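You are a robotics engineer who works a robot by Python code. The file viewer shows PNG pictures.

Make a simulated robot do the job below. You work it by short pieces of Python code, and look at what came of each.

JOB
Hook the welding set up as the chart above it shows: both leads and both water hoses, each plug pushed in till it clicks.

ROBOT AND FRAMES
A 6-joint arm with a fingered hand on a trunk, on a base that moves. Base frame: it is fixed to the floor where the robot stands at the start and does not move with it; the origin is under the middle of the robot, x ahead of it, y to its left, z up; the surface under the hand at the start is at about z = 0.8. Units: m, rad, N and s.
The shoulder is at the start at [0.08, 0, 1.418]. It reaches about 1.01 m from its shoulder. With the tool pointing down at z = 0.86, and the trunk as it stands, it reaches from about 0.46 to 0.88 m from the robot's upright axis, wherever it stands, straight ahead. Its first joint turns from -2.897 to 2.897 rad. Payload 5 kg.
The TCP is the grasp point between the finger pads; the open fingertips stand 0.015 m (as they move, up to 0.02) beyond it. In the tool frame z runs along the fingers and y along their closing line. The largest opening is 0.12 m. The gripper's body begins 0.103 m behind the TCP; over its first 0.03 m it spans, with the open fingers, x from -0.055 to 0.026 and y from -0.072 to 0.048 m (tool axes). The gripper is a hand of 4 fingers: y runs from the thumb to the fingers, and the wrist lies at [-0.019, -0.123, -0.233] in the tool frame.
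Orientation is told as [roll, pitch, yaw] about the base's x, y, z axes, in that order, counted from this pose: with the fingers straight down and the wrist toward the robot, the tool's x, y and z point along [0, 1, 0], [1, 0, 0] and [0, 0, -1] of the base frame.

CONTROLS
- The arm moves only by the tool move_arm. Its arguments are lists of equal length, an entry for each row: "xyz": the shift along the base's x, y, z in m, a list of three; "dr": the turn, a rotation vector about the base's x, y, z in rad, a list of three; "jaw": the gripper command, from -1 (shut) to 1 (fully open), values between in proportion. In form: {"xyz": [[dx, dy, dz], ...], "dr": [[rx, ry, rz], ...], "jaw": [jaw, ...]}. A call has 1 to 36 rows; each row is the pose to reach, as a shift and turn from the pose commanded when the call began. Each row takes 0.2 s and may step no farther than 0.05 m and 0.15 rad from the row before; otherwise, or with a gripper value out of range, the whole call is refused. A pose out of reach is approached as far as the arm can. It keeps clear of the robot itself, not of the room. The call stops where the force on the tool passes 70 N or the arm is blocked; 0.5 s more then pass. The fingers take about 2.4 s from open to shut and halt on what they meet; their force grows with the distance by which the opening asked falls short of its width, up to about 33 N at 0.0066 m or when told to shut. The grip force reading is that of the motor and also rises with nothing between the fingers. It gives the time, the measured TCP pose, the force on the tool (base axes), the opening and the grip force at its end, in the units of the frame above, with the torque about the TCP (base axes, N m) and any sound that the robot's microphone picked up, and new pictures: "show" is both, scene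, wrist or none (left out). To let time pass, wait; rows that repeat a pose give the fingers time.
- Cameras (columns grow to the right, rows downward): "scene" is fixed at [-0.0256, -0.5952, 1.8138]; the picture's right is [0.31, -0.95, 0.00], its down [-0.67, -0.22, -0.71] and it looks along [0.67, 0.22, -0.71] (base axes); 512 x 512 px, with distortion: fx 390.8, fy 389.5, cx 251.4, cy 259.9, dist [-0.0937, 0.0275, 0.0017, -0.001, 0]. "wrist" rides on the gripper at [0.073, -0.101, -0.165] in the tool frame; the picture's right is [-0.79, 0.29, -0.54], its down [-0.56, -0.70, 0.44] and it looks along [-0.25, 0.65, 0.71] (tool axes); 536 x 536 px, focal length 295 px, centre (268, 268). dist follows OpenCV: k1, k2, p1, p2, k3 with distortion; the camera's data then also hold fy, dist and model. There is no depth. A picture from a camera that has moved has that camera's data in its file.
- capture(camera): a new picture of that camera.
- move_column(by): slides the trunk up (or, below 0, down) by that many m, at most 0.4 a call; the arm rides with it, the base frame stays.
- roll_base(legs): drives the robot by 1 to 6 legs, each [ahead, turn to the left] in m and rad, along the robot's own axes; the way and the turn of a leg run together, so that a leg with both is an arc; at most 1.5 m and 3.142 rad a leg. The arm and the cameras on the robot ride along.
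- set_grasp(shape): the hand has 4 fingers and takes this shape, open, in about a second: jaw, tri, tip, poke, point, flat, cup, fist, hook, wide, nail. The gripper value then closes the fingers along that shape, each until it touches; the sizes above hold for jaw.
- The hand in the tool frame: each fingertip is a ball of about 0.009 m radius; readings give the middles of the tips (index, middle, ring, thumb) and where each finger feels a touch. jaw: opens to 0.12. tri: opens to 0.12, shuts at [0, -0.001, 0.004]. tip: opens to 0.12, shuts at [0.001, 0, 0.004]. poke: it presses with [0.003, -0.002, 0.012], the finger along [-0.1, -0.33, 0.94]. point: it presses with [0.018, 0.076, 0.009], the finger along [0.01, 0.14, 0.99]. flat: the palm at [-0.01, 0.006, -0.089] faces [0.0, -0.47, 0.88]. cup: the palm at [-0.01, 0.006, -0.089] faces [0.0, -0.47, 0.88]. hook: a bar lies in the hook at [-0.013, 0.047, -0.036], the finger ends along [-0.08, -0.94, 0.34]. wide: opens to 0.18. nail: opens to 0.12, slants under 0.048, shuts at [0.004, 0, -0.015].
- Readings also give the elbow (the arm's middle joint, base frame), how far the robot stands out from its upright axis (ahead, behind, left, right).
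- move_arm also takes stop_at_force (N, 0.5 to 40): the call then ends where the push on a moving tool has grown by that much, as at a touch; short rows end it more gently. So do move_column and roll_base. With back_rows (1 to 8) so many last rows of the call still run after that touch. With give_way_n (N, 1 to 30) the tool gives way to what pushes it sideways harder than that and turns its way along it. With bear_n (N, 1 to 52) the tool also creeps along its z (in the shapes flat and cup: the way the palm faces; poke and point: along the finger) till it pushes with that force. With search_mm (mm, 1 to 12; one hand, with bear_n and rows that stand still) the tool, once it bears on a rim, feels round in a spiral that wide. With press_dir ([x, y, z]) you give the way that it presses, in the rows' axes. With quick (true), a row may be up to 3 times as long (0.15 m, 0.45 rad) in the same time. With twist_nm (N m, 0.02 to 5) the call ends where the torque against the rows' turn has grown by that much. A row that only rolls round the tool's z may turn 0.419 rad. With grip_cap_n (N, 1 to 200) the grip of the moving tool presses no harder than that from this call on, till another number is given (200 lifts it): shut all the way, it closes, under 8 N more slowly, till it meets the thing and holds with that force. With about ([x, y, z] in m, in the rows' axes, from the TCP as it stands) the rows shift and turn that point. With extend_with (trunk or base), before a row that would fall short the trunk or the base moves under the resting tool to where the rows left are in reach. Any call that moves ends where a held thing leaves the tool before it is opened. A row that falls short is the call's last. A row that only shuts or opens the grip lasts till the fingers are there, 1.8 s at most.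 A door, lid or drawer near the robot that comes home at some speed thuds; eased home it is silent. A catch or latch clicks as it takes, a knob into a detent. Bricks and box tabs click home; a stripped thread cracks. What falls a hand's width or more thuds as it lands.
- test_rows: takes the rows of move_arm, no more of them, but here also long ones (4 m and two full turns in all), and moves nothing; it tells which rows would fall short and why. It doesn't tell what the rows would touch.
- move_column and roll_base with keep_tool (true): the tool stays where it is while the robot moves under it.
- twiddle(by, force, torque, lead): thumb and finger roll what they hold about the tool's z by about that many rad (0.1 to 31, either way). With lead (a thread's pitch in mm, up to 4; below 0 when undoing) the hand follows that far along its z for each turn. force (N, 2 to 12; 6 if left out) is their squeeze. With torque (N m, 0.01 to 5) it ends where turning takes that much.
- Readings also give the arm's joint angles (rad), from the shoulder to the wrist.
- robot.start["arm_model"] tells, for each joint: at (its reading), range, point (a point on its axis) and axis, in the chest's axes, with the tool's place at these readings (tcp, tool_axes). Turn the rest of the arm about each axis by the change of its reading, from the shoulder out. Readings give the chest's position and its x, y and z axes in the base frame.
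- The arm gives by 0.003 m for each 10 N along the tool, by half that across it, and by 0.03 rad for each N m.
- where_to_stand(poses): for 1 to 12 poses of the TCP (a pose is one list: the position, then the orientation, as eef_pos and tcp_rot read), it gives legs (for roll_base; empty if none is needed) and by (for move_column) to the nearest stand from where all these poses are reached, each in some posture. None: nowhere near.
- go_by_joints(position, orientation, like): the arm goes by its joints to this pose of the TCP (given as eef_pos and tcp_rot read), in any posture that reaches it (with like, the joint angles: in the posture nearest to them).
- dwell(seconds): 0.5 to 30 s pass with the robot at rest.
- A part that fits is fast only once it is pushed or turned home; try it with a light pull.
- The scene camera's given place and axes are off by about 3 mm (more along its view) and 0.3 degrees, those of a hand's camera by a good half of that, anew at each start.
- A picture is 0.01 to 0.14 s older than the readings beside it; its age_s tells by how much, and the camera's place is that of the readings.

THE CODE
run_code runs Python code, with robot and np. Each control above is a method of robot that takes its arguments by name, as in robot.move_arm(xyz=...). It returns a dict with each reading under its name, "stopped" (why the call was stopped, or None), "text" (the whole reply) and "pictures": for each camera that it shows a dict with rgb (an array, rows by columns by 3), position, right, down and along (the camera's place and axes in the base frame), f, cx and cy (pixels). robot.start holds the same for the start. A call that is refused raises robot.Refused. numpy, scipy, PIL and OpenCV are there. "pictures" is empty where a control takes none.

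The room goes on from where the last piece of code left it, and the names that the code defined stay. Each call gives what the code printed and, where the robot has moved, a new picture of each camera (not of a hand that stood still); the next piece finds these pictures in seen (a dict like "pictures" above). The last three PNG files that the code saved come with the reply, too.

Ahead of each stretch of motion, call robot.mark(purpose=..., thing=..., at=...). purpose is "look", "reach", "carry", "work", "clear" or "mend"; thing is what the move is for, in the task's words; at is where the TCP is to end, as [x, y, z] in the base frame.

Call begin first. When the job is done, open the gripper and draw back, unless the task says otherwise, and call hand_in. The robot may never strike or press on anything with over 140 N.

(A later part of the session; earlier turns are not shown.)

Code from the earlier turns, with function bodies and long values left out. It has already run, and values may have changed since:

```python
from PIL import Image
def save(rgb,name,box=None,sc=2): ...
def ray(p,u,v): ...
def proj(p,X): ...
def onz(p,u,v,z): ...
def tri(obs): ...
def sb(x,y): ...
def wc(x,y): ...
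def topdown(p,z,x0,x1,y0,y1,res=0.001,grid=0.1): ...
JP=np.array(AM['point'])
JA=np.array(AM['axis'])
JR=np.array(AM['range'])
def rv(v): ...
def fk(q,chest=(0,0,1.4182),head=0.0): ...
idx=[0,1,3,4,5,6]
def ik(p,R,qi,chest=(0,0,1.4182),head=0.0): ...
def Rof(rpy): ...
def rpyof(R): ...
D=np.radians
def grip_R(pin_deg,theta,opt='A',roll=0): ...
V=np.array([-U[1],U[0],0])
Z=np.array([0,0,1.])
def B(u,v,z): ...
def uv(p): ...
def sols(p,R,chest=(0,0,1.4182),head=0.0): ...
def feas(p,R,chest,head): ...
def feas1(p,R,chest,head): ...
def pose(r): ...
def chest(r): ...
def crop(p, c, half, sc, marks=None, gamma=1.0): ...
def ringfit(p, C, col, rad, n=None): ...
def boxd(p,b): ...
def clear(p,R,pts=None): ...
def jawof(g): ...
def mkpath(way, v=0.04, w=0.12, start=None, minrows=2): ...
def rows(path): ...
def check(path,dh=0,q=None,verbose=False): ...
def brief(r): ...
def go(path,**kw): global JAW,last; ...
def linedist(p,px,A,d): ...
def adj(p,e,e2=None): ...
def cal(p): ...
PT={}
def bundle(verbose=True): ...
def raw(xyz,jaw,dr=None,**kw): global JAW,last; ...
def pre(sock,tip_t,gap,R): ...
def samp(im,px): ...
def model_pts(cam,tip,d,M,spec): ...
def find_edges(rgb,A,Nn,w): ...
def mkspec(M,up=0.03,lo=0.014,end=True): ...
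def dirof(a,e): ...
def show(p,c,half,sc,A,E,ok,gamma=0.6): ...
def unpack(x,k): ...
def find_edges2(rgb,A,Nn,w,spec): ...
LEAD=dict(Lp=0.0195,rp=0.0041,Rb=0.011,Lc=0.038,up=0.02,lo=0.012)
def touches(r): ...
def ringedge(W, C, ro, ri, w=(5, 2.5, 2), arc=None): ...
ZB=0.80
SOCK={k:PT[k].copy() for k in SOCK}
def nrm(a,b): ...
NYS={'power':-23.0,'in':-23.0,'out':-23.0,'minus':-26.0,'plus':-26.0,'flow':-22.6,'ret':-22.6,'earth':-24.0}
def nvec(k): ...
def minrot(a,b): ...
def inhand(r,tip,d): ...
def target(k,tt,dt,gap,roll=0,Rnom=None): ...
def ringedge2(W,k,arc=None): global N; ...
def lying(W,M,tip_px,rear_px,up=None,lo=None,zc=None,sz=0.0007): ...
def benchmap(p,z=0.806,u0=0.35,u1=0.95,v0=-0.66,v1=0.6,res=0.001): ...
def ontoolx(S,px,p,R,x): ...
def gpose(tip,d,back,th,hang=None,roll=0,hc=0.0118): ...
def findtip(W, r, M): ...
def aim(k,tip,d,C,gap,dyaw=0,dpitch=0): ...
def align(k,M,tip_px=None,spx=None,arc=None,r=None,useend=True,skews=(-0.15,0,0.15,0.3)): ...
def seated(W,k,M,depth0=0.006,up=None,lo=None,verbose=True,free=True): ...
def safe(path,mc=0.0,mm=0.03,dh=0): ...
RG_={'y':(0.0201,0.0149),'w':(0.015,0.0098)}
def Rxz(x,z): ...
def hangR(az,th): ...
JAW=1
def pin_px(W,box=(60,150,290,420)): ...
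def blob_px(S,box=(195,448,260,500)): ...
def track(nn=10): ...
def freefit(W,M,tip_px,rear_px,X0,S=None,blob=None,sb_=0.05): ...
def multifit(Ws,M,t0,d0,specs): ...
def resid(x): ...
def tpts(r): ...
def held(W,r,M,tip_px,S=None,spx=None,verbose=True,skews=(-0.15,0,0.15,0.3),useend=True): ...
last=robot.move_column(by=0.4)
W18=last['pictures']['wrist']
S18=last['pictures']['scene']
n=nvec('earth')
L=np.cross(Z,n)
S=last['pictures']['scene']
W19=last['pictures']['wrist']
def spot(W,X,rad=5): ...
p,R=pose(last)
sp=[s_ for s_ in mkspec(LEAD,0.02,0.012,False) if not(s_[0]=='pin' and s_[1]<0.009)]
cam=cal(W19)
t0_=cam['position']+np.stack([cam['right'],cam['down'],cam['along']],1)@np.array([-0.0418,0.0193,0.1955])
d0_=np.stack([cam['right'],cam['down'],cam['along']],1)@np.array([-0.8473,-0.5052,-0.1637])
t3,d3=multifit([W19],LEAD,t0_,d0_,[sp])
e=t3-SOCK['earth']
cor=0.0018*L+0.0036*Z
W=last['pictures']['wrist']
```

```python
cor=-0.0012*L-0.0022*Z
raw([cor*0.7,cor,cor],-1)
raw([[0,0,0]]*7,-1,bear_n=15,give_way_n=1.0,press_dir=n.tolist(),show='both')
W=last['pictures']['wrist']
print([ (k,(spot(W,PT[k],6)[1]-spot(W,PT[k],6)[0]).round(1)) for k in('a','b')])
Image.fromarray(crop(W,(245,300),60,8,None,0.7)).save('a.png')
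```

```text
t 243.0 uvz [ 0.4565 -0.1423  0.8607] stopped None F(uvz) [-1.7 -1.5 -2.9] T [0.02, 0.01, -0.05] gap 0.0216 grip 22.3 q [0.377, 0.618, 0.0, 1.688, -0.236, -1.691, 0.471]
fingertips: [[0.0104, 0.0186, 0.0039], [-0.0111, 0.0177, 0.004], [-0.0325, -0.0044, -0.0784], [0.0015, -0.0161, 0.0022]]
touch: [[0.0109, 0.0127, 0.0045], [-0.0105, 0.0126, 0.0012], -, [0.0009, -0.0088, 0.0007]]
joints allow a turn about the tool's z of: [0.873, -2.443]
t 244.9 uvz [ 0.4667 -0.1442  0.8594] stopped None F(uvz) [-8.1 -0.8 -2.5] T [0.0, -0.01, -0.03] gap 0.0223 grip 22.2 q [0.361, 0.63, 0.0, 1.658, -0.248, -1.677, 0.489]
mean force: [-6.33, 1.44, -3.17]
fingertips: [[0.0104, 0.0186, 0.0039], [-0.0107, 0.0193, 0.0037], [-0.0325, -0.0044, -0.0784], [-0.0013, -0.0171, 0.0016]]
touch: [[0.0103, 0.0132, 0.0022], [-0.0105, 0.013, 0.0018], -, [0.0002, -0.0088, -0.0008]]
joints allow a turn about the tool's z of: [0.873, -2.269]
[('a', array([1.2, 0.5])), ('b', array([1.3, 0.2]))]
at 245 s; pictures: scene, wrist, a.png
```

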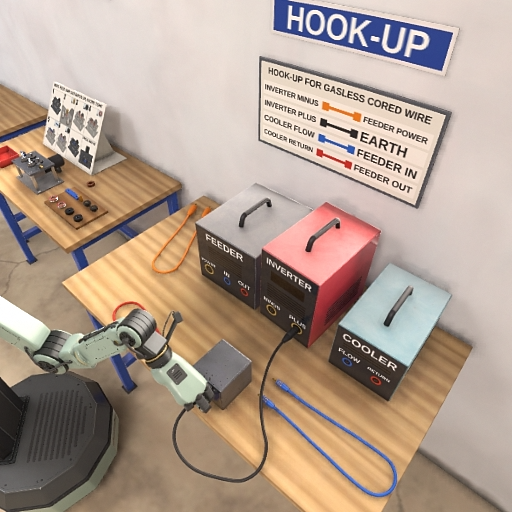

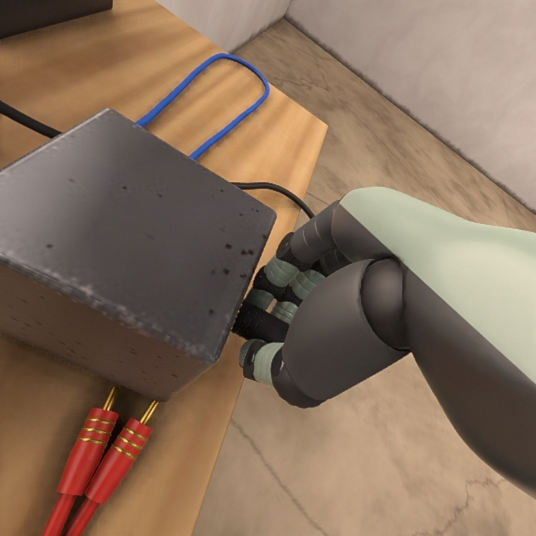

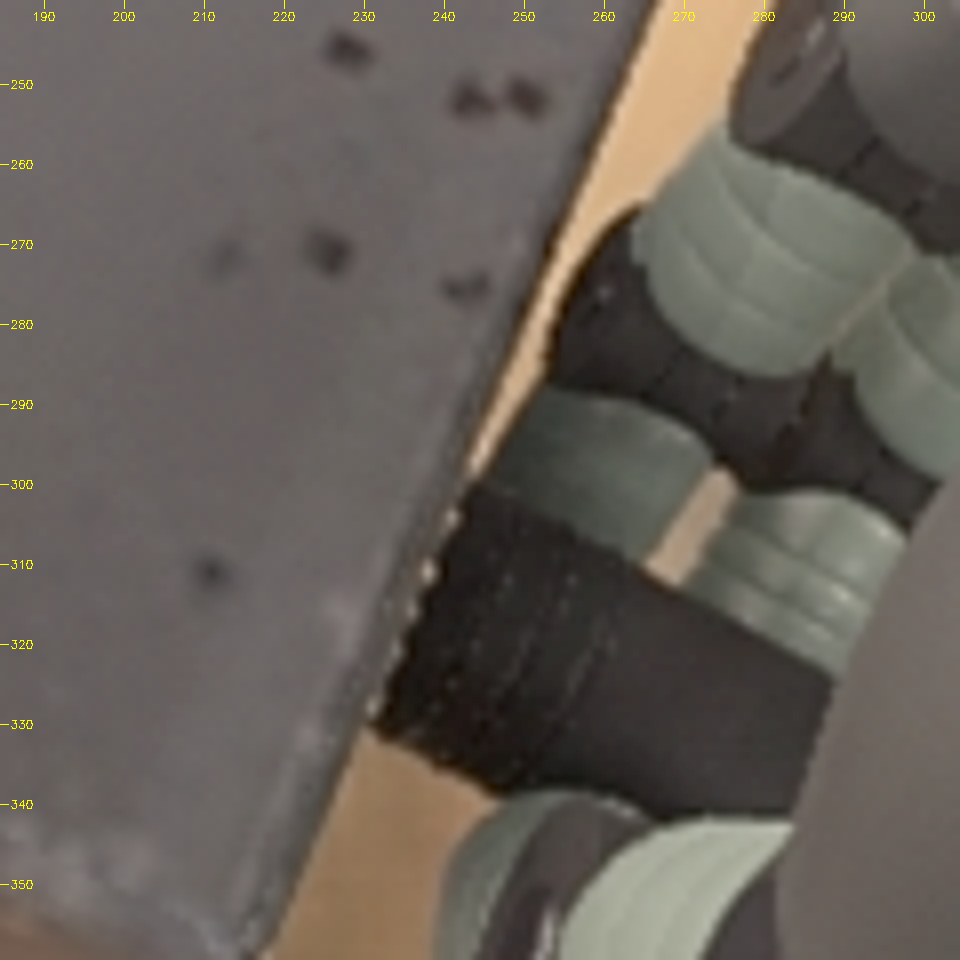

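```python
raw([-0.0008*Z],-1,grip_cap_n=32)
raw([[0,0,0]]*10,-1,bear_n=33,give_way_n=1.0,press_dir=n.tolist(),show='both')
W=last['pictures']['wrist']
print([ (k,(spot(W,PT[k],6)[1]-spot(W,PT[k],6)[0]).round(1)) for k in('a','b')])
Image.fromarray(crop(W,(255,305),60,8,None,0.7)).save('a.png')
```

```text
t 245.5 uvz [ 0.4675 -0.1453  0.8602] stopped None F(uvz) [-7.3 -0.4 -1.4] T [0.04, -0.02, -0.07] gap 0.0211 grip 32.0 q [0.361, 0.63, 0.0, 1.656, -0.246, -1.676, 0.489]
fingertips: [[0.0099, 0.019, 0.0036], [-0.0124, 0.0198, 0.0039], [-0.0325, -0.0044, -0.0784], [-0.0013, -0.0171, 0.0016]]
touch: [[0.0103, 0.0127, 0.003], [-0.012, 0.013, 0.0017], -, [-0.0015, -0.0091, -0.0001]]
joints allow a turn about the tool's z of: [0.873, -2.443]
t 247.8 uvz [ 0.4796 -0.1459  0.8588] stopped None F(uvz) [-29.    1.5  -2.6] T [0.0, 0.0, -0.27] gap 0.0196 grip 32.1 q [0.333, 0.648, 0.0, 1.616, -0.278, -1.665, 0.527]
mean force: [-20.61, 9.5, -1.77]
fingertips: [[0.0093, 0.0176, 0.0043], [-0.0124, 0.0198, 0.0039], [-0.0325, -0.0044, -0.0784], [-0.0065, -0.0147, 0.0013]]
touch: [[0.008, 0.0132, 0.0019], [-0.0121, 0.0128, 0.0016], -, [-0.0065, -0.0087, 0.0003]]
joints allow a turn about the tool's z of: [1.047, -2.269]
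heard: snap
[('a', array([1.9, 0.6])), ('b', array([2. , 0.5]))]
at 248 s; pictures: scene, wrist, a.png
```

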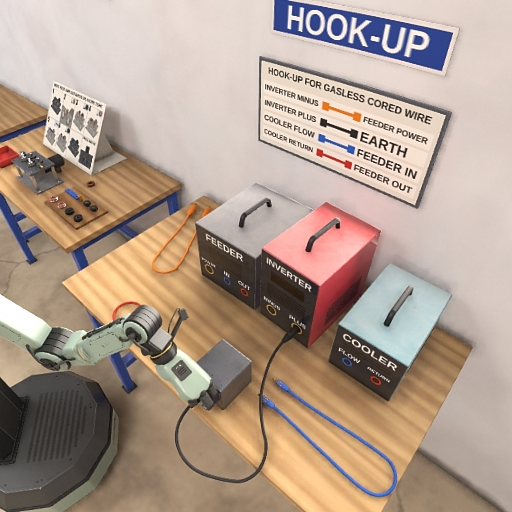

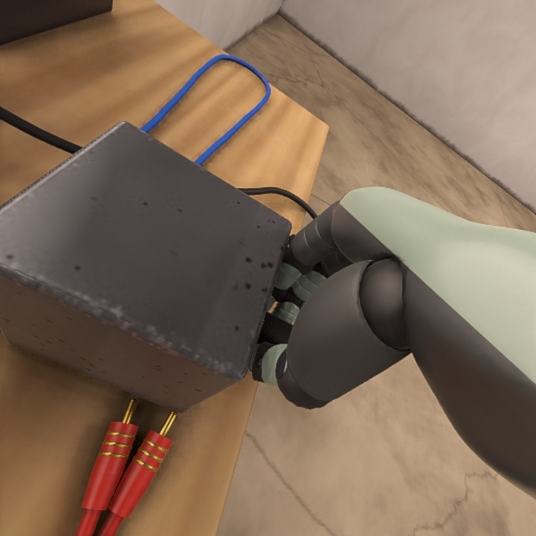

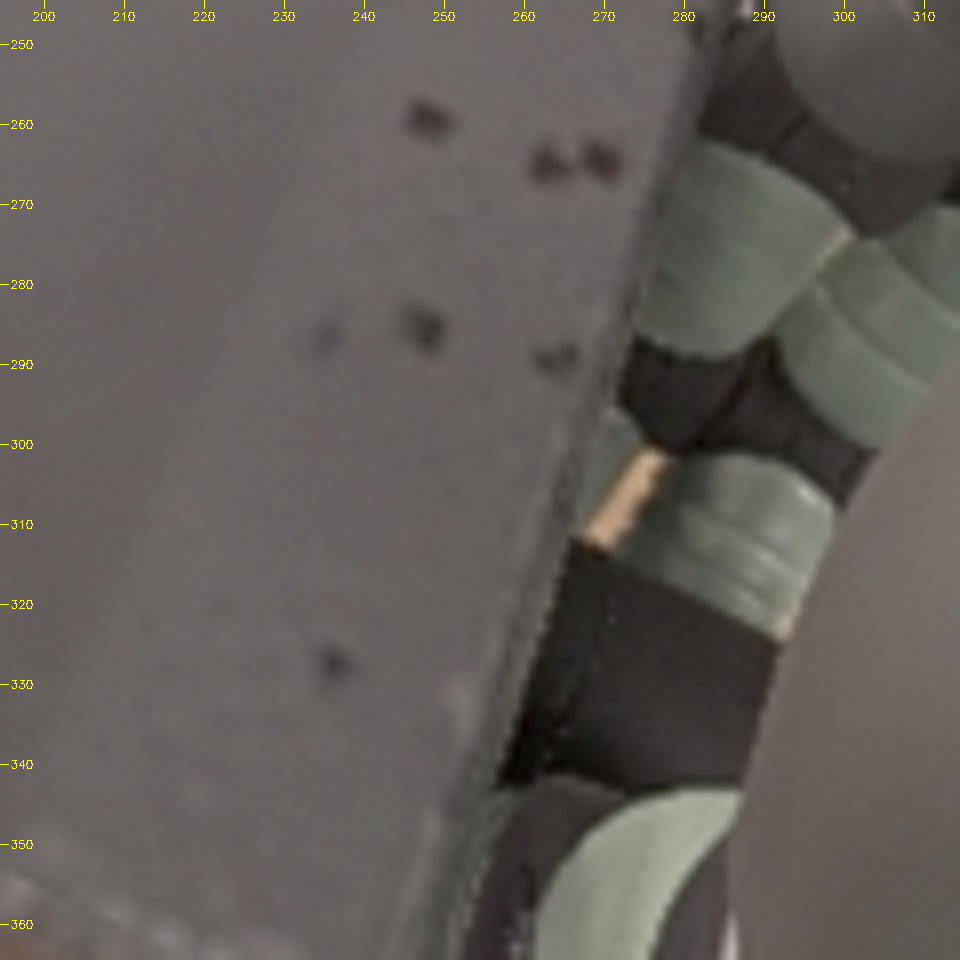

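```python
import inspect
print(LEAD)
p0,R0=pose(last)
print(uv(p0), R0)
robot.mark(purpose="work",thing="black lead plug in EARTH (light pull check)",at=p0.tolist())
r=raw([[0,0,0]]*6,-1,bear_n=6,give_way_n=1.5,press_dir=(-n).tolist(),grip_cap_n=16)
p1,R1=pose(last)
print('moved along n',(p1-p0)@n)
print(last['text'])
```

```text
{'Lp': 0.02, 'rp': 0.0042, 'Rb': 0.0114, 'Lc': 0.038, 'up': 0.02, 'lo': 0.012}
[ 0.4796 -0.1459  0.8588] [[ 0.8912 -0.4432  0.0966]
 [-0.4414 -0.8964 -0.0411]
 [ 0.1048 -0.006  -0.9945]]
t 249.3 uvz [ 0.4738 -0.1446  0.8573] stopped None F(uvz) [ 9.   1.9 -0.3] T [-0.02, -0.03, 0.09] gap 0.0194 grip 15.9 q [0.361, 0.63, 0.0, 1.655, -0.234, -1.665, 0.489]
mean force: [-4.43, 1.0, -0.99]
fingertips: [[0.0107, 0.0198, 0.0052], [-0.011, 0.0194, 0.0048], [-0.0325, -0.0044, -0.0784], [-0.0009, -0.016, 0.0022]]
touch: [[0.0109, 0.0128, 0.0036], [-0.0094, 0.0114, 0.0017], -, [-0.0013, -0.0092, 0.0009]]
joints allow a turn about the tool's z of: [0.873, -2.443]
moved along n -0.005849270111757408
time: 249.3
eef_pos: [0.374, -0.3248, 0.8573]
tcp_rot: [0.119, 0.002, -1.999]
force: [9.0, -1.9, -0.3]
mean force: [-4.43, 1.0, -0.99]
torque: [-0.02, -0.03, 0.09]
finger_gap: 0.0194
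grasp_force: 15.9
shape: tri
fingertips: [[0.0107, 0.0198, 0.0052], [-0.011, 0.0194, 0.0048], [-0.0325, -0.0044, -0.0784], [-0.0009, -0.016, 0.0022]]
touch: [[0.0109, 0.0128, 0.0036], [-0.0094, 0.0114, 0.0017], -, [-0.0013, -0.0092, 0.0009]]
joint angles: [0.361, 0.63, 0.0, 1.655, -0.234, -1.665, 0.489]
elbow: [0.3498, 0.0852, 0.8958]
joints allow a turn about the tool's z of: [0.873, -2.443]
trunk travel left (down, up): [-0.481, 0.359]
robot x, y, heading: [0.2778, 0.4318, -1.095]
stands out: [0.76, 0.296, 0.338, 0.338]
chest position: [0.2789, 0.426, 1.2021]
chest axes: [[0.4619, -0.8869, -0.0007], [0.8869, 0.4619, -0.0005], [0.0008, -0.0004, 1.0]]
at 249 s; pictures: scene, wrist
```

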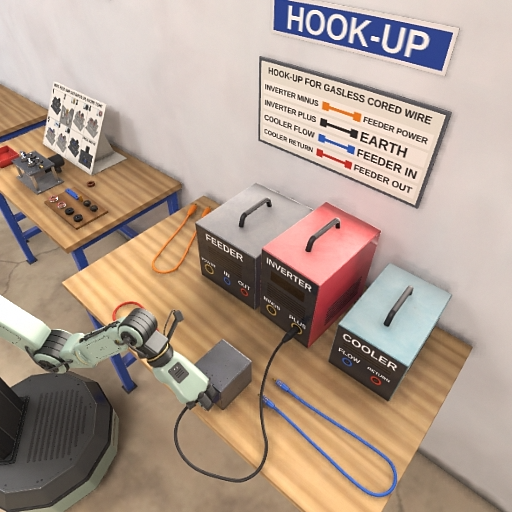

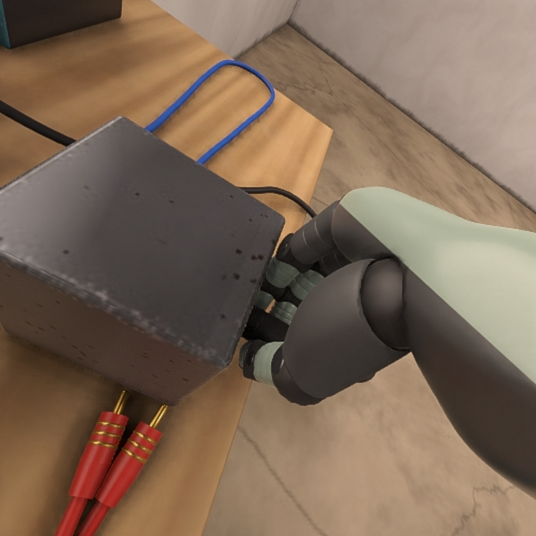

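```python
print({k:uv(v) for k,v in SOCK.items()});print({k:uv(v) for k,v in PT.items()});print(NYS)
```

```text
{'power': array([0.8052, 0.1667, 0.8608]), 'in': array([0.8057, 0.0825, 0.8608]), 'out': array([0.8074, 0.0079, 0.8608]), 'minus': array([ 0.8106, -0.1033,  0.8608]), 'plus': array([ 0.8067, -0.2029,  0.8608]), 'flow': array([ 0.8106, -0.3754,  0.8608]), 'ret': array([ 0.8127, -0.4651,  0.8608]), 'earth': array([ 0.4994, -0.1455,  0.8619])}
{'power': array([0.8055, 0.1666, 0.8562]), 'in': array([0.8061, 0.0824, 0.8597]), 'out': array([0.8078, 0.0078, 0.8604]), 'minus': array([ 0.8111, -0.1033,  0.8602]), 'plus': array([ 0.8071, -0.2027,  0.8613]), 'flow': array([ 0.8109, -0.3751,  0.8617]), 'ret': array([ 0.8131, -0.4646,  0.862 ]), 'g': array([ 0.5668, -0.1599,  0.9028]), 'a': array([ 0.5177, -0.1502,  0.9108]), 'b': array([ 0.5127, -0.1347,  0.9109]), 'h': array([ 0.5788, -0.1027,  0.9106]), 'cd': array([ 0.5071, -0.1531,  0.9111]), 'b1tip': array([0.7527, 0.0574, 0.8121]), 'b2tip': array([0.6897, 0.0385, 0.812 ]), 'b1sh': array([0.7458, 0.0757, 0.8119]), 'b1rear': array([0.7238, 0.1314, 0.8114]), 'b2sh': array([0.6835, 0.0569, 0.8106]), 'b2rear': array([0.664, 0.113, 0.813]), 'rBtip': array([ 0.5372, -0.0297,  0.8131]), 'rAtip': array([ 0.5701, -0.0597,  0.8084]), 'rArear': array([ 0.5683, -0.0063,  0.8085]), 'rBrear': array([0.5542, 0.0215, 0.809 ]), 'bl1tip': array([ 0.6597, -0.24  ,  0.8094]), 'bl2tip': array([ 0.5964, -0.2401,  0.809 ]), 'earth': array([ 0.4994, -0.1455,  0.8619]), 't5': array([ 0.7595, -0.0798,  0.8658])}
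{'power': -23.0, 'in': -23.0, 'out': -23.0, 'minus': -26.0, 'plus': -26.0, 'flow': -22.6, 'ret': -22.6, 'earth': -24.0}
at 249 s; pictures: none, as the robot has not moved
```

```python
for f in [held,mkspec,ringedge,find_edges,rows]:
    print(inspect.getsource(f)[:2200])
W60=seen['wrist'];S60=seen['scene']
Image.fromarray(crop(W60,(115,455),80,6,None,0.7)).save('a.png')
Image.fromarray(benchmap(S60)).save('b.png')
print(RG_)
```

```text
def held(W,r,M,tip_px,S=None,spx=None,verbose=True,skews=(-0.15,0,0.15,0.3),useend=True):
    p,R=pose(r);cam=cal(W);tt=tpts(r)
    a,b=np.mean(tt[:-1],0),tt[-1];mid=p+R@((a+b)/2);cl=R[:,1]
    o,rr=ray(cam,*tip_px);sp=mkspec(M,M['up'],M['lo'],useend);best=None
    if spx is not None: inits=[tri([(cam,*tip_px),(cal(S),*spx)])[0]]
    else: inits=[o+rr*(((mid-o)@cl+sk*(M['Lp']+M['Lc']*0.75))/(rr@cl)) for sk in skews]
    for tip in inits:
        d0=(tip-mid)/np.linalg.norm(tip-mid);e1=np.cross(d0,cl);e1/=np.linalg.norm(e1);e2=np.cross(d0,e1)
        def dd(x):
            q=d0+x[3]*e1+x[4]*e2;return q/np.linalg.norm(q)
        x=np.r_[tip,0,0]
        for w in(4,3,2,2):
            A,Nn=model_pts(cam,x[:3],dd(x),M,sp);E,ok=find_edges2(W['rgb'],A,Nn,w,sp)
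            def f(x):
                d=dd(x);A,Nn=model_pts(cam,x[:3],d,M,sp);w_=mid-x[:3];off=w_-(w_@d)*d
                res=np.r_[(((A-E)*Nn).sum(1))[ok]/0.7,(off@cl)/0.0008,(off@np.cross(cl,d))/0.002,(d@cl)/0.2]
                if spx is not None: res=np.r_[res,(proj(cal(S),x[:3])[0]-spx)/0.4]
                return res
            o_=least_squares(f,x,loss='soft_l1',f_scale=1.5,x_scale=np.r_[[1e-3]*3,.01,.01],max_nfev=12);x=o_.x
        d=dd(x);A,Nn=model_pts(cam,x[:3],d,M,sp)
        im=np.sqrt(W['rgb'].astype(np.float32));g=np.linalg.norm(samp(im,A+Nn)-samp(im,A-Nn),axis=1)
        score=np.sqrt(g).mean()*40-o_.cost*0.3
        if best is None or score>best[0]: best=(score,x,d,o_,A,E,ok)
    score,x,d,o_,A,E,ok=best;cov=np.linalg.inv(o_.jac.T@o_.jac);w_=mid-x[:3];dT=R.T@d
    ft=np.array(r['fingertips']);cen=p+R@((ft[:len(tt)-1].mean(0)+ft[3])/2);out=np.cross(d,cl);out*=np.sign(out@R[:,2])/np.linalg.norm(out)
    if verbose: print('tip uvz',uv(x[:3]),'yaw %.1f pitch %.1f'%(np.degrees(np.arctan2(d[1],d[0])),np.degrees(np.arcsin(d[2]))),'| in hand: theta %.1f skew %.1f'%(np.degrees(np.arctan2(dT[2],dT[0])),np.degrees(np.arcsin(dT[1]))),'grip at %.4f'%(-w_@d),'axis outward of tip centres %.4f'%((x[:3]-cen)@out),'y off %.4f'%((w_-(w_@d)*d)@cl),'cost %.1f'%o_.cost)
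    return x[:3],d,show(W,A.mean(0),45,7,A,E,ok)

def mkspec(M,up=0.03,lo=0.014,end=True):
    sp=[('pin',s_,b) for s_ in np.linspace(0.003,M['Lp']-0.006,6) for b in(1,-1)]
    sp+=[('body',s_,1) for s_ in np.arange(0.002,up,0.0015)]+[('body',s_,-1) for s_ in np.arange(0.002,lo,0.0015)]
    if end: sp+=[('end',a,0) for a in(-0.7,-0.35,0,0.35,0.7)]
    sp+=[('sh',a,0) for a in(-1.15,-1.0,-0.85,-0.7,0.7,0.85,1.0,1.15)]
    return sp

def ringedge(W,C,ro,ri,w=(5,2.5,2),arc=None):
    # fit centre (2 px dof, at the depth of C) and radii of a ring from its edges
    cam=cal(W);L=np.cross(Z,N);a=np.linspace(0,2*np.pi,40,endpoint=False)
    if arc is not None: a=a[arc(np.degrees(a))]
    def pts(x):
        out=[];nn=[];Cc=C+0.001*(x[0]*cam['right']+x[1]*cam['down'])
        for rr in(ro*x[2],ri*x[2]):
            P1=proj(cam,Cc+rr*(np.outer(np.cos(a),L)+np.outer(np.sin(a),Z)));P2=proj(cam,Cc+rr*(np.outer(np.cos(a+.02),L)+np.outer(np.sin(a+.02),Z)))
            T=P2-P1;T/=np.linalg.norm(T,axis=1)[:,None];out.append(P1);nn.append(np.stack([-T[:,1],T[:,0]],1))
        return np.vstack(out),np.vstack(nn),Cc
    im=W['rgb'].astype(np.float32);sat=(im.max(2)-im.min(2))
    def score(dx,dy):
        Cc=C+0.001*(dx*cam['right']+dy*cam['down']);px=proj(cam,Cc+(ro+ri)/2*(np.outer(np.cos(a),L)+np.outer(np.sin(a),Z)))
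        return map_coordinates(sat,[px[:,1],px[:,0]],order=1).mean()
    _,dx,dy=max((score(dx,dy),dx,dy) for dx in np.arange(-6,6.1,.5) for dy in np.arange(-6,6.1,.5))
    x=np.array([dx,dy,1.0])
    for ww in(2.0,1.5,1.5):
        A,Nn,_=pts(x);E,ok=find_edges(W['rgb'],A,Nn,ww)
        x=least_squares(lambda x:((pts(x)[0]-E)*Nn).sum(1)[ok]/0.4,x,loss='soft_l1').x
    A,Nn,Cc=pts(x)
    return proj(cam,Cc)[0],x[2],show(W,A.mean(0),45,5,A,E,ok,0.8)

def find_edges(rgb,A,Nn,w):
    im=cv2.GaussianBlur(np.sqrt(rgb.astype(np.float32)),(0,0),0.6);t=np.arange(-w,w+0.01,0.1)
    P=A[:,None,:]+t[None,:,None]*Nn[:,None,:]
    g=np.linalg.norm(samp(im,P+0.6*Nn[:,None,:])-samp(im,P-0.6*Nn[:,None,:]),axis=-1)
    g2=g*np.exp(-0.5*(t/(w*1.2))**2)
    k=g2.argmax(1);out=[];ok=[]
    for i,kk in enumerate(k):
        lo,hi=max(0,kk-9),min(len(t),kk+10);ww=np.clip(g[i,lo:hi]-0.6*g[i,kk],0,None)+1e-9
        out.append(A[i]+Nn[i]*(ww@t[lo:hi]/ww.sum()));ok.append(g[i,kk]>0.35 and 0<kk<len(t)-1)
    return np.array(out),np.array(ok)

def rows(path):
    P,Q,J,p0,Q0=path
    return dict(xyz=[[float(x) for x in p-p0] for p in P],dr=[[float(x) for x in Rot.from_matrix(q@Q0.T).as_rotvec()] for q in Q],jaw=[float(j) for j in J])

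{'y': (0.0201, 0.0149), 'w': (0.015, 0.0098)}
at 249 s; pictures: a.png, b.png
```

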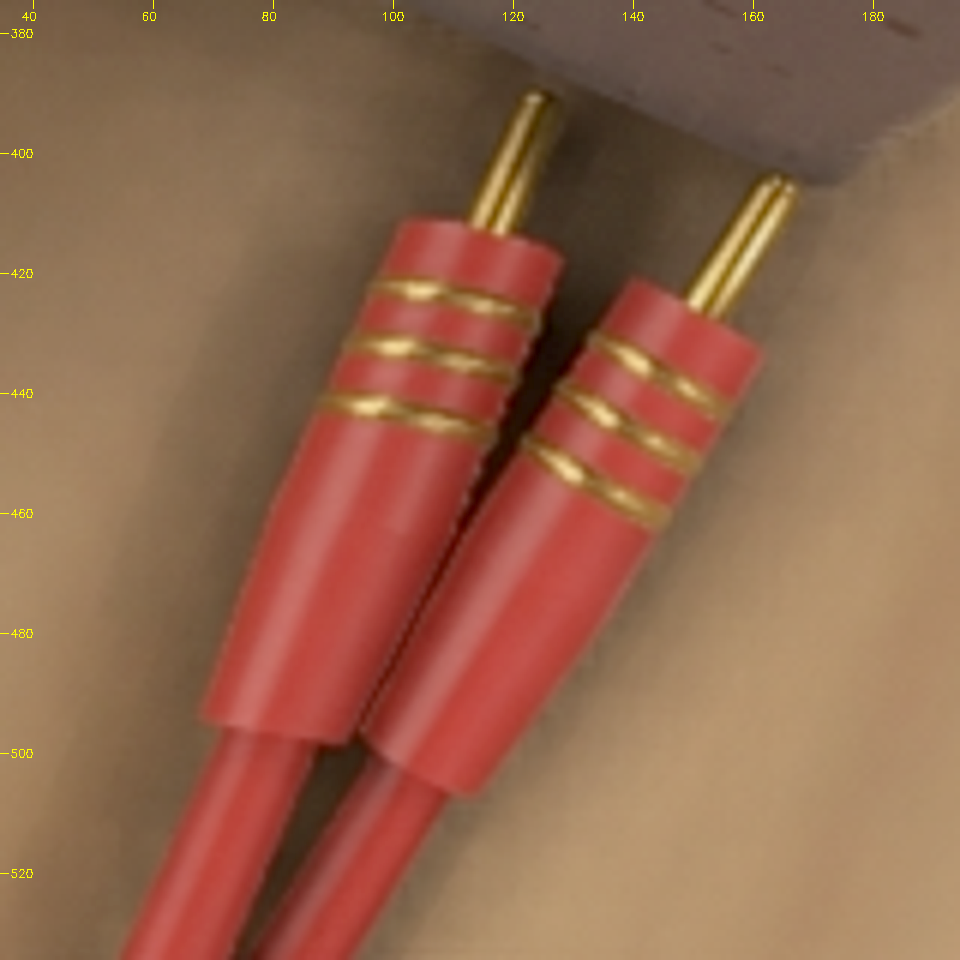

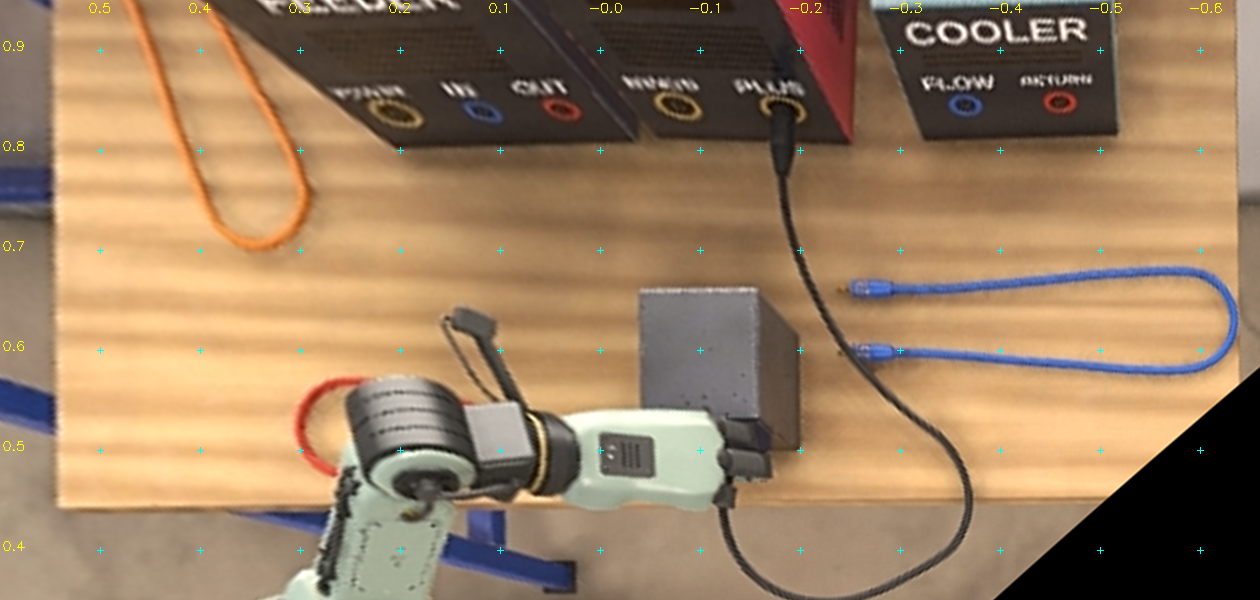

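```python
names=[k for k,v in globals().items() if isinstance(v,dict) and 'rgb' in v]
print(names)
cam=cal(W60)
for nm,pts in dict(A=dict(tip=(124.5,390),shL=(101,411),shR=(128.5,417.5),rL=(68,494),rR=(93,498),pinL=(112.5,411),pinR=(121,413),ring3L=(87,441),ring3R=(117,447)),
                   B=dict(tip=(165,404),shL=(140,421),shR=(162,433),rL=(95,496),rR=(114,507),pinL=(149,424),pinR=(156,428),ring3L=(122,448),ring3R=(146,461))).items():
    Pp={k:onz(cam,*v,ZB+0.008) for k,v in pts.items()}
    sh=(Pp['shL']+Pp['shR'])/2;re_=(Pp['rL']+Pp['rR'])/2
    print(nm,'tip',uv(Pp['tip']),'sh',uv(sh),'rear',uv(re_),'Lp',np.linalg.norm(Pp['tip']-sh),'L',np.linalg.norm(sh-re_),'D',np.linalg.norm(Pp['shL']-Pp['shR']),'Dr',np.linalg.norm(Pp['rL']-Pp['rR']),'Dp',np.linalg.norm(Pp['pinL']-Pp['pinR']),'ring3',np.linalg.norm((Pp['ring3L']+Pp['ring3R'])/2-sh))
print(uv(cam['position']))
```

```text
['S0', 'W0', 'S1', 'S2', 'W1', 'S3', 'W2', 'S4', 'W3', 'c3', 'W4', 'W5', 'S5', 'W', 'W6', 'S6', 'W7', 'S7', 'W8', 'S8', 'W9', 'W10', 'W11', 'W12', 'S12', 'W13', 'Wx', 'W14', 'S14', 'W15', 'S15', 'Sx', 'W16', 'S16', 'W17', 'cam', 'W2_', 'W18', 'S18', 'Wt', 'S', 'W19', 'W60', 'S60']
A tip [ 0.5334 -0.0888  0.808 ] sh [ 0.5306 -0.0746  0.808 ] rear [ 0.5238 -0.0348  0.808 ] Lp 0.014489982213138157 L 0.04036457318958743 D 0.016567660633103682 Dr 0.012629477624955487 Dp 0.005151718054264163 ring3 0.01611072739856592
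B tip [ 0.5059 -0.0913  0.808 ] sh [ 0.5072 -0.0762  0.808 ] rear [ 0.5112 -0.0362  0.808 ] Lp 0.015179400338997685 L 0.04022792457904005 D 0.015932382761817465 Dr 0.011964894787118256 Dp 0.0051474581792892195 ring3 0.01628729323902675
[ 0.5271 -0.0451  1.0307]
at 249 s; pictures: none, as the robot has not moved
```

```python
HOSE=dict(Lp=0.015,rp=0.0026,Rb=0.008,Lc=0.022,up=0.014,lo=0.008)
print(JP,JA,JR,idx)
c,hd=chest(last);print(uv(c),hd, last['robot x, y, heading'] if 'robot x, y, heading' in last else last.keys())
def pickpose(u,v,yaw,th=40,roll=0): 
    R=grip_R(yaw,th,'A',roll);return B(u,v,0.8108)-R@np.array([0,-0.0005,0.004]),R
def inspose(k,th=36,gap=0.015,roll=0):
    R=grip_R(NYS[k],th,'A',roll);return SOCK[k]-nvec(k)*gap-R@np.array([0,0,0.004]),R
T={'rA':pickpose(0.528,-0.061,-104),'rB':pickpose(0.5085,-0.062,-120),'b1':pickpose(0.6595,-0.27,66),'b2':pickpose(0.596,-0.27,66)}
for k in('in','out','flow','ret'): T[k]=inspose(k)
qn=np.array(last['joint angles'])
def best(p,R,c,hd,seeds):
    b=(-9,None)
    for s in seeds:
        s=np.array(s,float);s[0]=-(np.arctan2(p[1]-c[1],p[0]-c[0])-hd)
        q,e=ik(p,R,s,c,hd)
        m=np.minimum(q-JR[:,0],JR[:,1]-q)[idx].min() if e<1e-3 else -e*10
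        if m>b[0]: b=(m,q)
    return b
seeds=[[0,0.7,0,1.5,a,-1.2,b] for a,b in((0,0),(-1,1),(1,-1))]
import time;t0=time.time()
for ub in(0.06,):
  for vb in(0.3,0.2,0.1,0.0):
    for cz in(1.2,1.32):
        c=B(ub,vb,cz);hd=D(-60)
        print(ub,vb,cz,{k:round(best(p,R,c,hd,seeds)[0],2) for k,(p,R) in T.items()})
print(time.time()-t0)
```

```text
[[ 0.0798  0.0002  0.1051]
 [ 0.0798  0.0002  0.0001]
 [ 0.1593 -0.0473 -0.0796]
 [ 0.3665 -0.171  -0.236 ]
 [ 0.4426 -0.2164 -0.1621]
 [ 0.5435 -0.2766  0.037 ]
 [ 0.5856 -0.2767 -0.0189]] [[ 0.0001 -0.0001 -1.    ]
 [-0.5126 -0.8586  0.    ]
 [ 0.      0.      0.    ]
 [-0.5126 -0.8586  0.    ]
 [ 0.4365 -0.2605  0.8612]
 [-0.2303 -0.9576 -0.173 ]
 [ 0.6018 -0.0004 -0.7986]] [[-2.8623  2.8623]
 [-1.1519  2.1642]
 [ 0.      0.    ]
 [ 0.0349  2.5656]
 [-2.8623  2.8623]
 [-2.0071  2.0071]
 [-3.002   3.002 ]] [0, 1, 3, 4, 5, 6]
[0.0815 0.5026 1.2021] -1.090645318463125 [0.2778, 0.4318, -1.095]
0.06 0.3 1.2 {'rA': np.float64(-0.59), 'rB': np.float64(-1.11), 'b1': np.float64(-0.62), 'b2': np.float64(-0.4), 'in': np.float64(0.45), 'out': np.float64(0.52), 'flow': np.float64(0.51), 'ret': np.float64(-0.51)}
0.06 0.3 1.32 {'rA': np.float64(-0.1), 'rB': np.float64(-0.55), 'b1': np.float64(-0.92), 'b2': np.float64(-0.71), 'in': np.float64(0.7), 'out': np.float64(0.79), 'flow': np.float64(-0.23), 'ret': np.float64(-0.83)}
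0.06 0.2 1.2 {'rA': np.float64(-1.07), 'rB': np.float64(-1.47), 'b1': np.float64(-0.02), 'b2': np.float64(0.23), 'in': np.float64(0.36), 'out': np.float64(0.42), 'flow': np.float64(0.91), 'ret': np.float64(0.59)}
0.06 0.2 1.32 {'rA': np.float64(-0.58), 'rB': np.float64(-0.91), 'b1': np.float64(-0.34), 'b2': np.float64(-0.11), 'in': np.float64(0.59), 'out': np.float64(0.68), 'flow': np.float64(0.81), 'ret': np.float64(-0.18)}
0.06 0.1 1.2 {'rA': np.float64(-1.57), 'rB': np.float64(-2.09), 'b1': np.float64(0.27), 'b2': np.float64(0.15), 'in': np.float64(0.28), 'out': np.float64(0.34), 'flow': np.float64(0.75), 'ret': np.float64(0.9)}
0.06 0.1 1.32 {'rA': np.float64(-1.04), 'rB': np.float64(-0.93), 'b1': np.float64(0.48), 'b2': np.float64(0.34), 'in': np.float64(0.49), 'out': np.float64(0.57), 'flow': np.float64(1.03), 'ret': np.float64(0.85)}
0.06 0.0 1.2 {'rA': np.float64(-2.04), 'rB': np.float64(-1.65), 'b1': np.float64(0.25), 'b2': np.float64(0.15), 'in': np.float64(0.22), 'out': np.float64(0.26), 'flow': np.float64(0.62), 'ret': np.float64(0.74)}
0.06 0.0 1.32 {'rA': np.float64(-0.94), 'rB': np.float64(-0.85), 'b1': np.float64(0.45), 'b2': np.float64(0.34), 'in': np.float64(0.42), 'out': np.float64(0.47), 'flow': np.float64(0.9), 'ret': np.float64(1.02)}
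6.1179704666137695
at 249 s; pictures: none, as the robot has not moved
```

```python
c,hd=chest(last)
for cz in(1.3,1.36,1.42,1.48):
    c2=c.copy();c2[2]=cz
    row=[]
    for (u,v,yaw) in((0.5085,-0.062,-120),(0.485,-0.06,-130),(0.485,-0.06,-140),(0.55,-0.06,-95)):
        for th in(34,40):
            m,q=best(*pickpose(u,v,yaw,th),c2,hd,seeds);row.append(round(float(m),2))
    ins={k:round(float(best(*inspose(k),c2,hd,seeds)[0]),2) for k in('out',)}
    print(cz,row,ins,q[idx].round(2))
c2[2]=1.36
for roll in(-10,-5,0,5,10):
    m,q=best(*pickpose(0.485,-0.06,-130,40,roll),c2,hd,seeds);print(roll,m,q[idx].round(2))
```

```text
1.3 [0.1, 0.13, 0.02, 0.05, 0.01, -0.07, 0.31, 0.37] {'out': 0.97} [-0.08  0.48  1.27 -0.91 -1.63  2.34]
1.36 [0.23, 0.27, 0.07, -0.02, -0.21, -0.15, 0.43, 0.48] {'out': 1.12} [-0.08  0.48  1.09 -0.91 -1.52  2.48]
1.42 [-0.06, -0.07, -0.19, -0.19, -0.37, -0.38, 0.57, 0.61] {'out': 0.91} [-0.08  0.53  0.83  2.21  1.4  -0.49]
1.48 [-0.34, -0.35, -0.47, -0.45, -0.6, -0.64, -0.02, -0.02] {'out': 0.59} [-0.08  0.75  0.21  2.11  1.16 -0.14]
-10 -0.19196941976951748 [-0.03  0.87  0.33 -0.85 -1.8   3.  ]
-5 -0.09550584577955062 [-0.02  0.82  0.45 -0.82 -1.8   3.  ]
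0 -0.021589586212555845 [-0.02  0.77  0.58 -0.8  -1.8   3.  ]
5 0.017536804879545898 [-0.01  0.69  0.76 -0.77 -1.8   2.98]
10 0.028032733537475263 [-0.    0.62  0.91 -0.74 -1.8   2.97]
at 249 s; pictures: none, as the robot has not moved
```

```python
p0,Q0=pose(last)
robot.mark(purpose="clear",thing="black lead plug in EARTH",at=(p0-n*0.006+Z*0.148).tolist())
j=jawof(0.044)
raw([n*0.0015,n*0.0015,n*0.0015,n*0.001,-n*0.003+Z*0.003,-n*0.006+Z*0.012],[j]*6,grip_cap_n=16)
last=robot.move_column(by=0.14);brief(last)
```

```text
t 250.9 uvz [ 0.4637 -0.1444  0.8696] stopped None F(uvz) [ 0.4 -0.8  0.2] T [0.03, -0.02, -0.02] gap 0.0443 grip 0.0 q [0.37, 0.635, 0.0, 1.684, -0.237, -1.698, 0.478]
fingertips: [[0.0105, 0.031, 0.0051], [-0.0112, 0.0313, 0.0055], [-0.0333, -0.0074, -0.0656], [0.0003, -0.032, 0.0032]]
joints allow a turn about the tool's z of: [0.873, -2.443]
t 253.1 uvz [ 0.4639 -0.1448  1.0093] stopped None F(uvz) [ 0.3  0.7 -0.3] T [0.03, -0.01, -0.02] gap 0.0447 grip 0.0 q [0.37, 0.637, 0.0, 1.679, -0.236, -1.696, 0.478]
fingertips: [[0.0105, 0.031, 0.0051], [-0.0112, 0.0313, 0.0055], [-0.0333, -0.0074, -0.0656], [0.0003, -0.032, 0.0032]]
at 253 s; pictures: scene, wrist
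```

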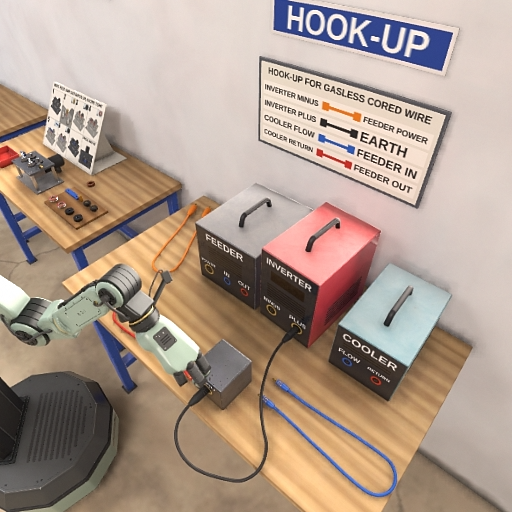

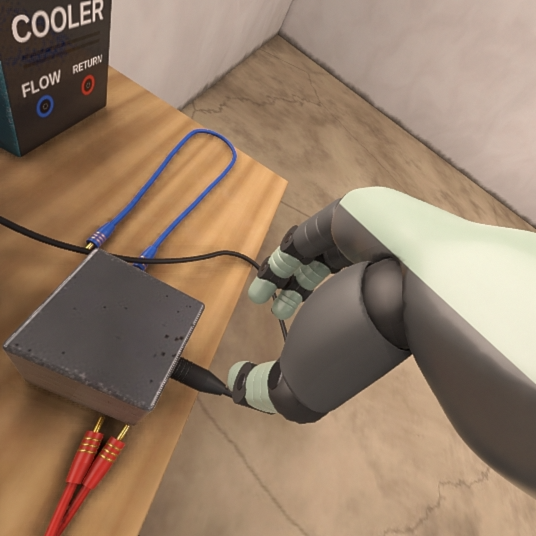

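```python
W61=seen['wrist'];S61=seen['scene']
a=crop(W61,(85,475),60,7,None,0.7);b=crop(W61,(195,375),42,10,None,0.5)
Image.fromarray(np.hstack([a,b])).save('a.png')
ims=[benchmap(p,0.805,0.4,0.72,-0.15,0.4) for p in (S18,S,W19,W18,S61,W61)]
Image.fromarray(np.vstack([np.hstack(ims[:2]),np.hstack(ims[2:4]),np.hstack(ims[4:])])).save('b.png')
```

```text
at 253 s; pictures: a.png, b.png
```

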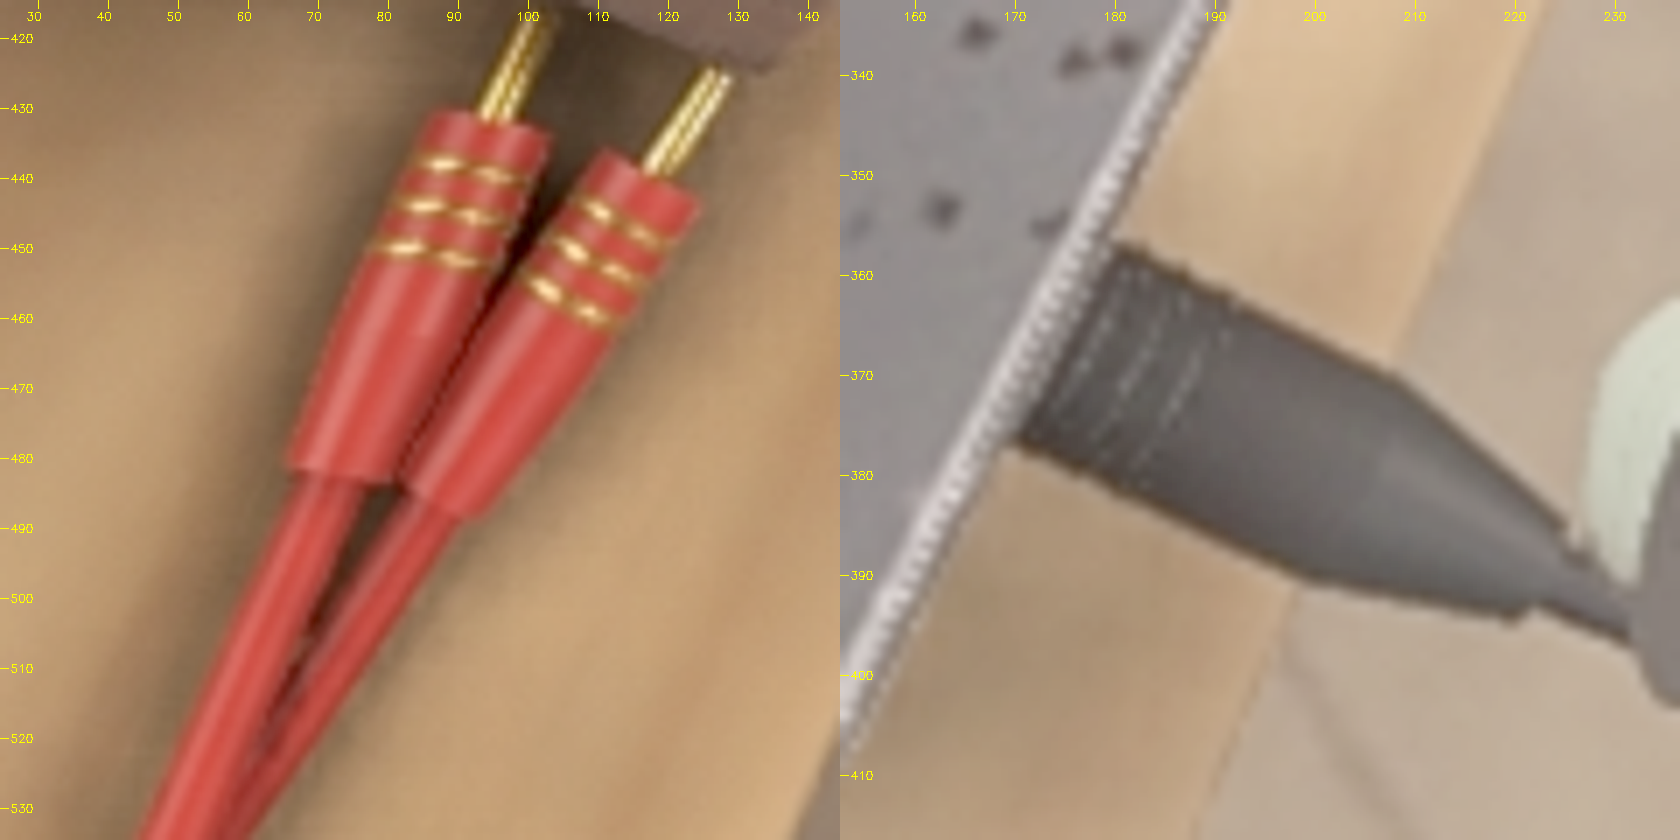

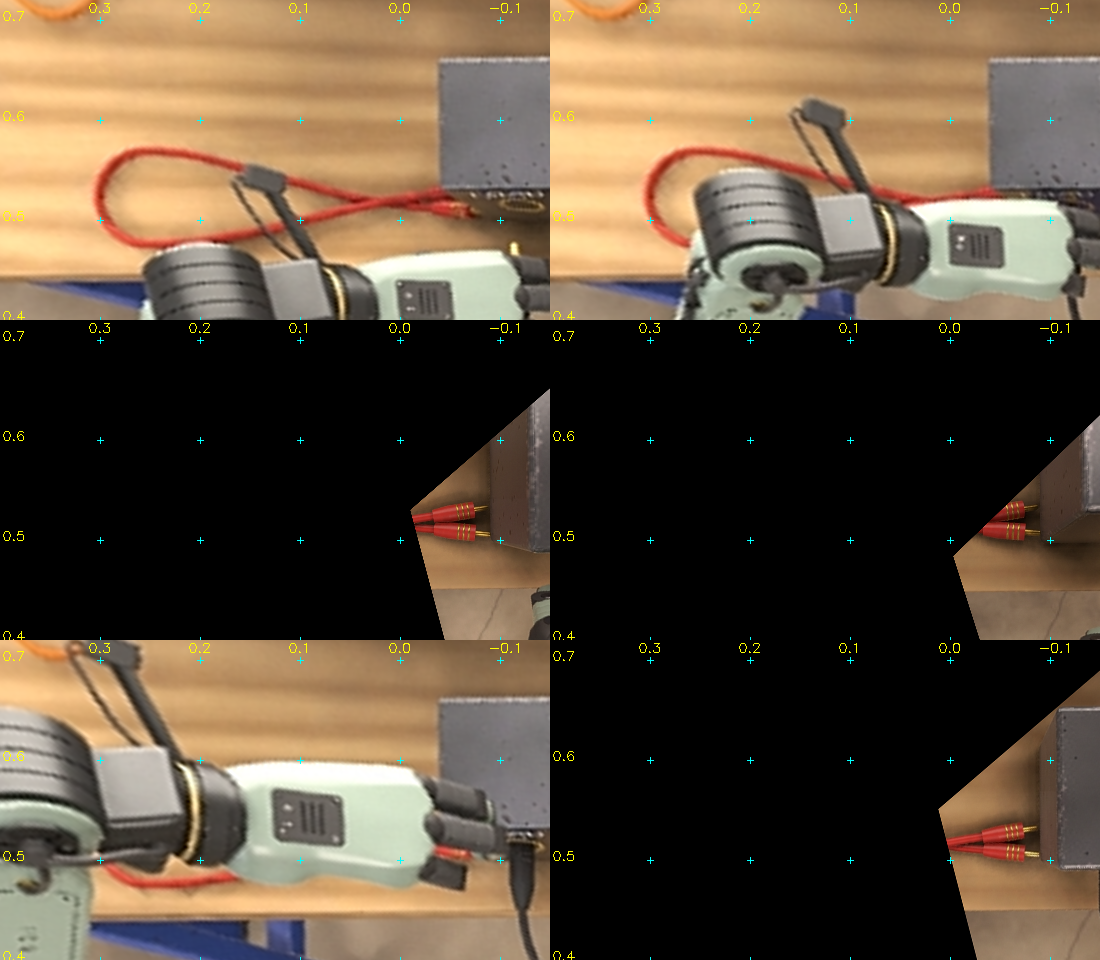

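```python
tB,dB,im1=lying(W60,HOSE,(165,404),(104.5,501.5),0.02,0.02,zc=ZB+0.0088,sz=0.001)
tA,dA,im2=lying(W60,HOSE,(124.5,390),(80.5,496),0.02,0.02,zc=ZB+0.0088,sz=0.001)
tB2,dB2,im3=lying(W61,HOSE,(127.5,424.5),(88,486),0.02,0.02,zc=ZB+0.0088,sz=0.001)
Image.fromarray(np.hstack([im1,im2,im3])).save('a.png')
G,RG=gpose(tB,dB,0.015+0.007,40,hang=-120,hc=0.0215)
print(uv(G))
JAW0=JAW;JAW=1
way=[(B(0.49,-0.06,0.97),grip_R(-70,24,'A'),jawof(0.06)),(G+Z*0.032+V*0.008,RG,jawof(0.006))]
path=mkpath(way,v=0.035,w=0.125);check(path,verbose=True);JAW=JAW0
```

```text
tip [ 0.4256 -0.2887  0.8108] uvz [ 0.5063 -0.0906  0.8108] yaw -119.1 pitch 2.7 | rough yaw -119.5
tip [ 0.4507 -0.298   0.8092] uvz [ 0.5329 -0.0889  0.8092] yaw -104.3 pitch -0.7 | rough yaw -104.0
tip [ 0.4274 -0.2874  0.8094] uvz [ 0.5074 -0.0887  0.8094] yaw -116.7 pitch 0.9 | rough yaw -118.3
[ 0.508  -0.0662  0.8246]
[ 0.465 -0.138  1.009] [ 0.28  1.35  0.22 -0.34 -2.01  2.56] 0.0102 (np.float64(0.115), 'thm', 'earth')
[ 0.468 -0.126  1.008] [ 0.25  1.31  0.27 -0.41 -2.01  2.47] 0.0288 (np.float64(0.114), 'thm', 'earth')
[ 0.47  -0.114  1.006] [ 0.22  1.26  0.37 -0.47 -2.01  2.37] 0.0465 (np.float64(0.112), 'thm', 'earth')
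[ 0.473 -0.104  1.004] [ 0.2   1.13  0.59 -0.55 -2.01  2.24] 0.0613 (np.float64(0.11), 'thm', 'earth')
[ 0.475 -0.094  1.   ] [ 0.17  0.81  1.21 -0.67 -2.01  1.99] 0.0589 (np.float64(0.106), 'thm', 'earth')
[ 0.477 -0.085  0.996] [ 0.15  0.7   1.4  -0.71 -2.01  1.86] 0.0442 (np.float64(0.103), 'thm', 'earth')
[ 0.48  -0.077  0.992] [ 0.13  0.64  1.53 -0.73 -2.01  1.75] 0.0261 (np.float64(0.101), 'thm', 'earth')
[ 0.482 -0.07   0.987] [ 0.11  0.6   1.62 -0.74 -2.01  1.65] 0.0063 (np.float64(0.099), 'thm', 'earth')
[ 0.485 -0.065  0.981] [ 0.1   0.54  1.7  -0.73 -1.95  1.57] 0.0 (np.float64(0.097), 'thm', 'earth')
[ 0.488 -0.062  0.975] [ 0.1   0.49  1.77 -0.7  -1.87  1.49] 0.0 (np.float64(0.095), 'thm', 'earth')
[ 0.491 -0.06   0.969] [ 0.09  0.44  1.8  -0.69 -1.8   1.45] 0.0 (np.float64(0.091), 'mid', 'earth')
[ 0.493 -0.059  0.96 ] [ 0.06  0.44  1.75 -0.77 -1.8   1.6 ] 0.0 (np.float64(0.084), 'thm', 'earth')
[ 0.496 -0.057  0.948] [ 0.03  0.45  1.67 -0.83 -1.82  1.75] 0.0 (np.float64(0.075), 'thm', 'earth')
[ 0.499 -0.057  0.934] [-0.    0.47  1.58 -0.88 -1.83  1.91] 0.0 (np.float64(0.064), 'thm', 'earth')
[ 0.501 -0.056  0.918] [-0.02  0.49  1.48 -0.91 -1.85  2.08] 0.0 (np.float64(0.054), 'thm', 'earth')
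[ 0.504 -0.056  0.9  ] [-0.04  0.53  1.35 -0.93 -1.87  2.26] 0.0 (np.float64(0.045), 'thm', 'earth')
[ 0.506 -0.057  0.881] [-0.05  0.57  1.2  -0.92 -1.88  2.45] 0.0 (np.float64(0.041), 'thm', 'earth')
[ 0.507 -0.058  0.865] [-0.05  0.62  1.06 -0.91 -1.88  2.61] 0.0 (np.float64(0.037), 'thm', 'earth')
[ 0.508 -0.058  0.857] [-0.05  0.65  0.98 -0.9  -1.88  2.69] 0.0 (np.float64(0.035), 'thm', 'earth')
rows 19 ikerr 0.0613 margin 0.00 jump 2.08 clear (np.float64(0.035), 'thm', 'earth') q end [-0.05  0.65  0.98 -0.9  -1.88  2.69]
at 253 s; pictures: none, as the robot has not moved
```

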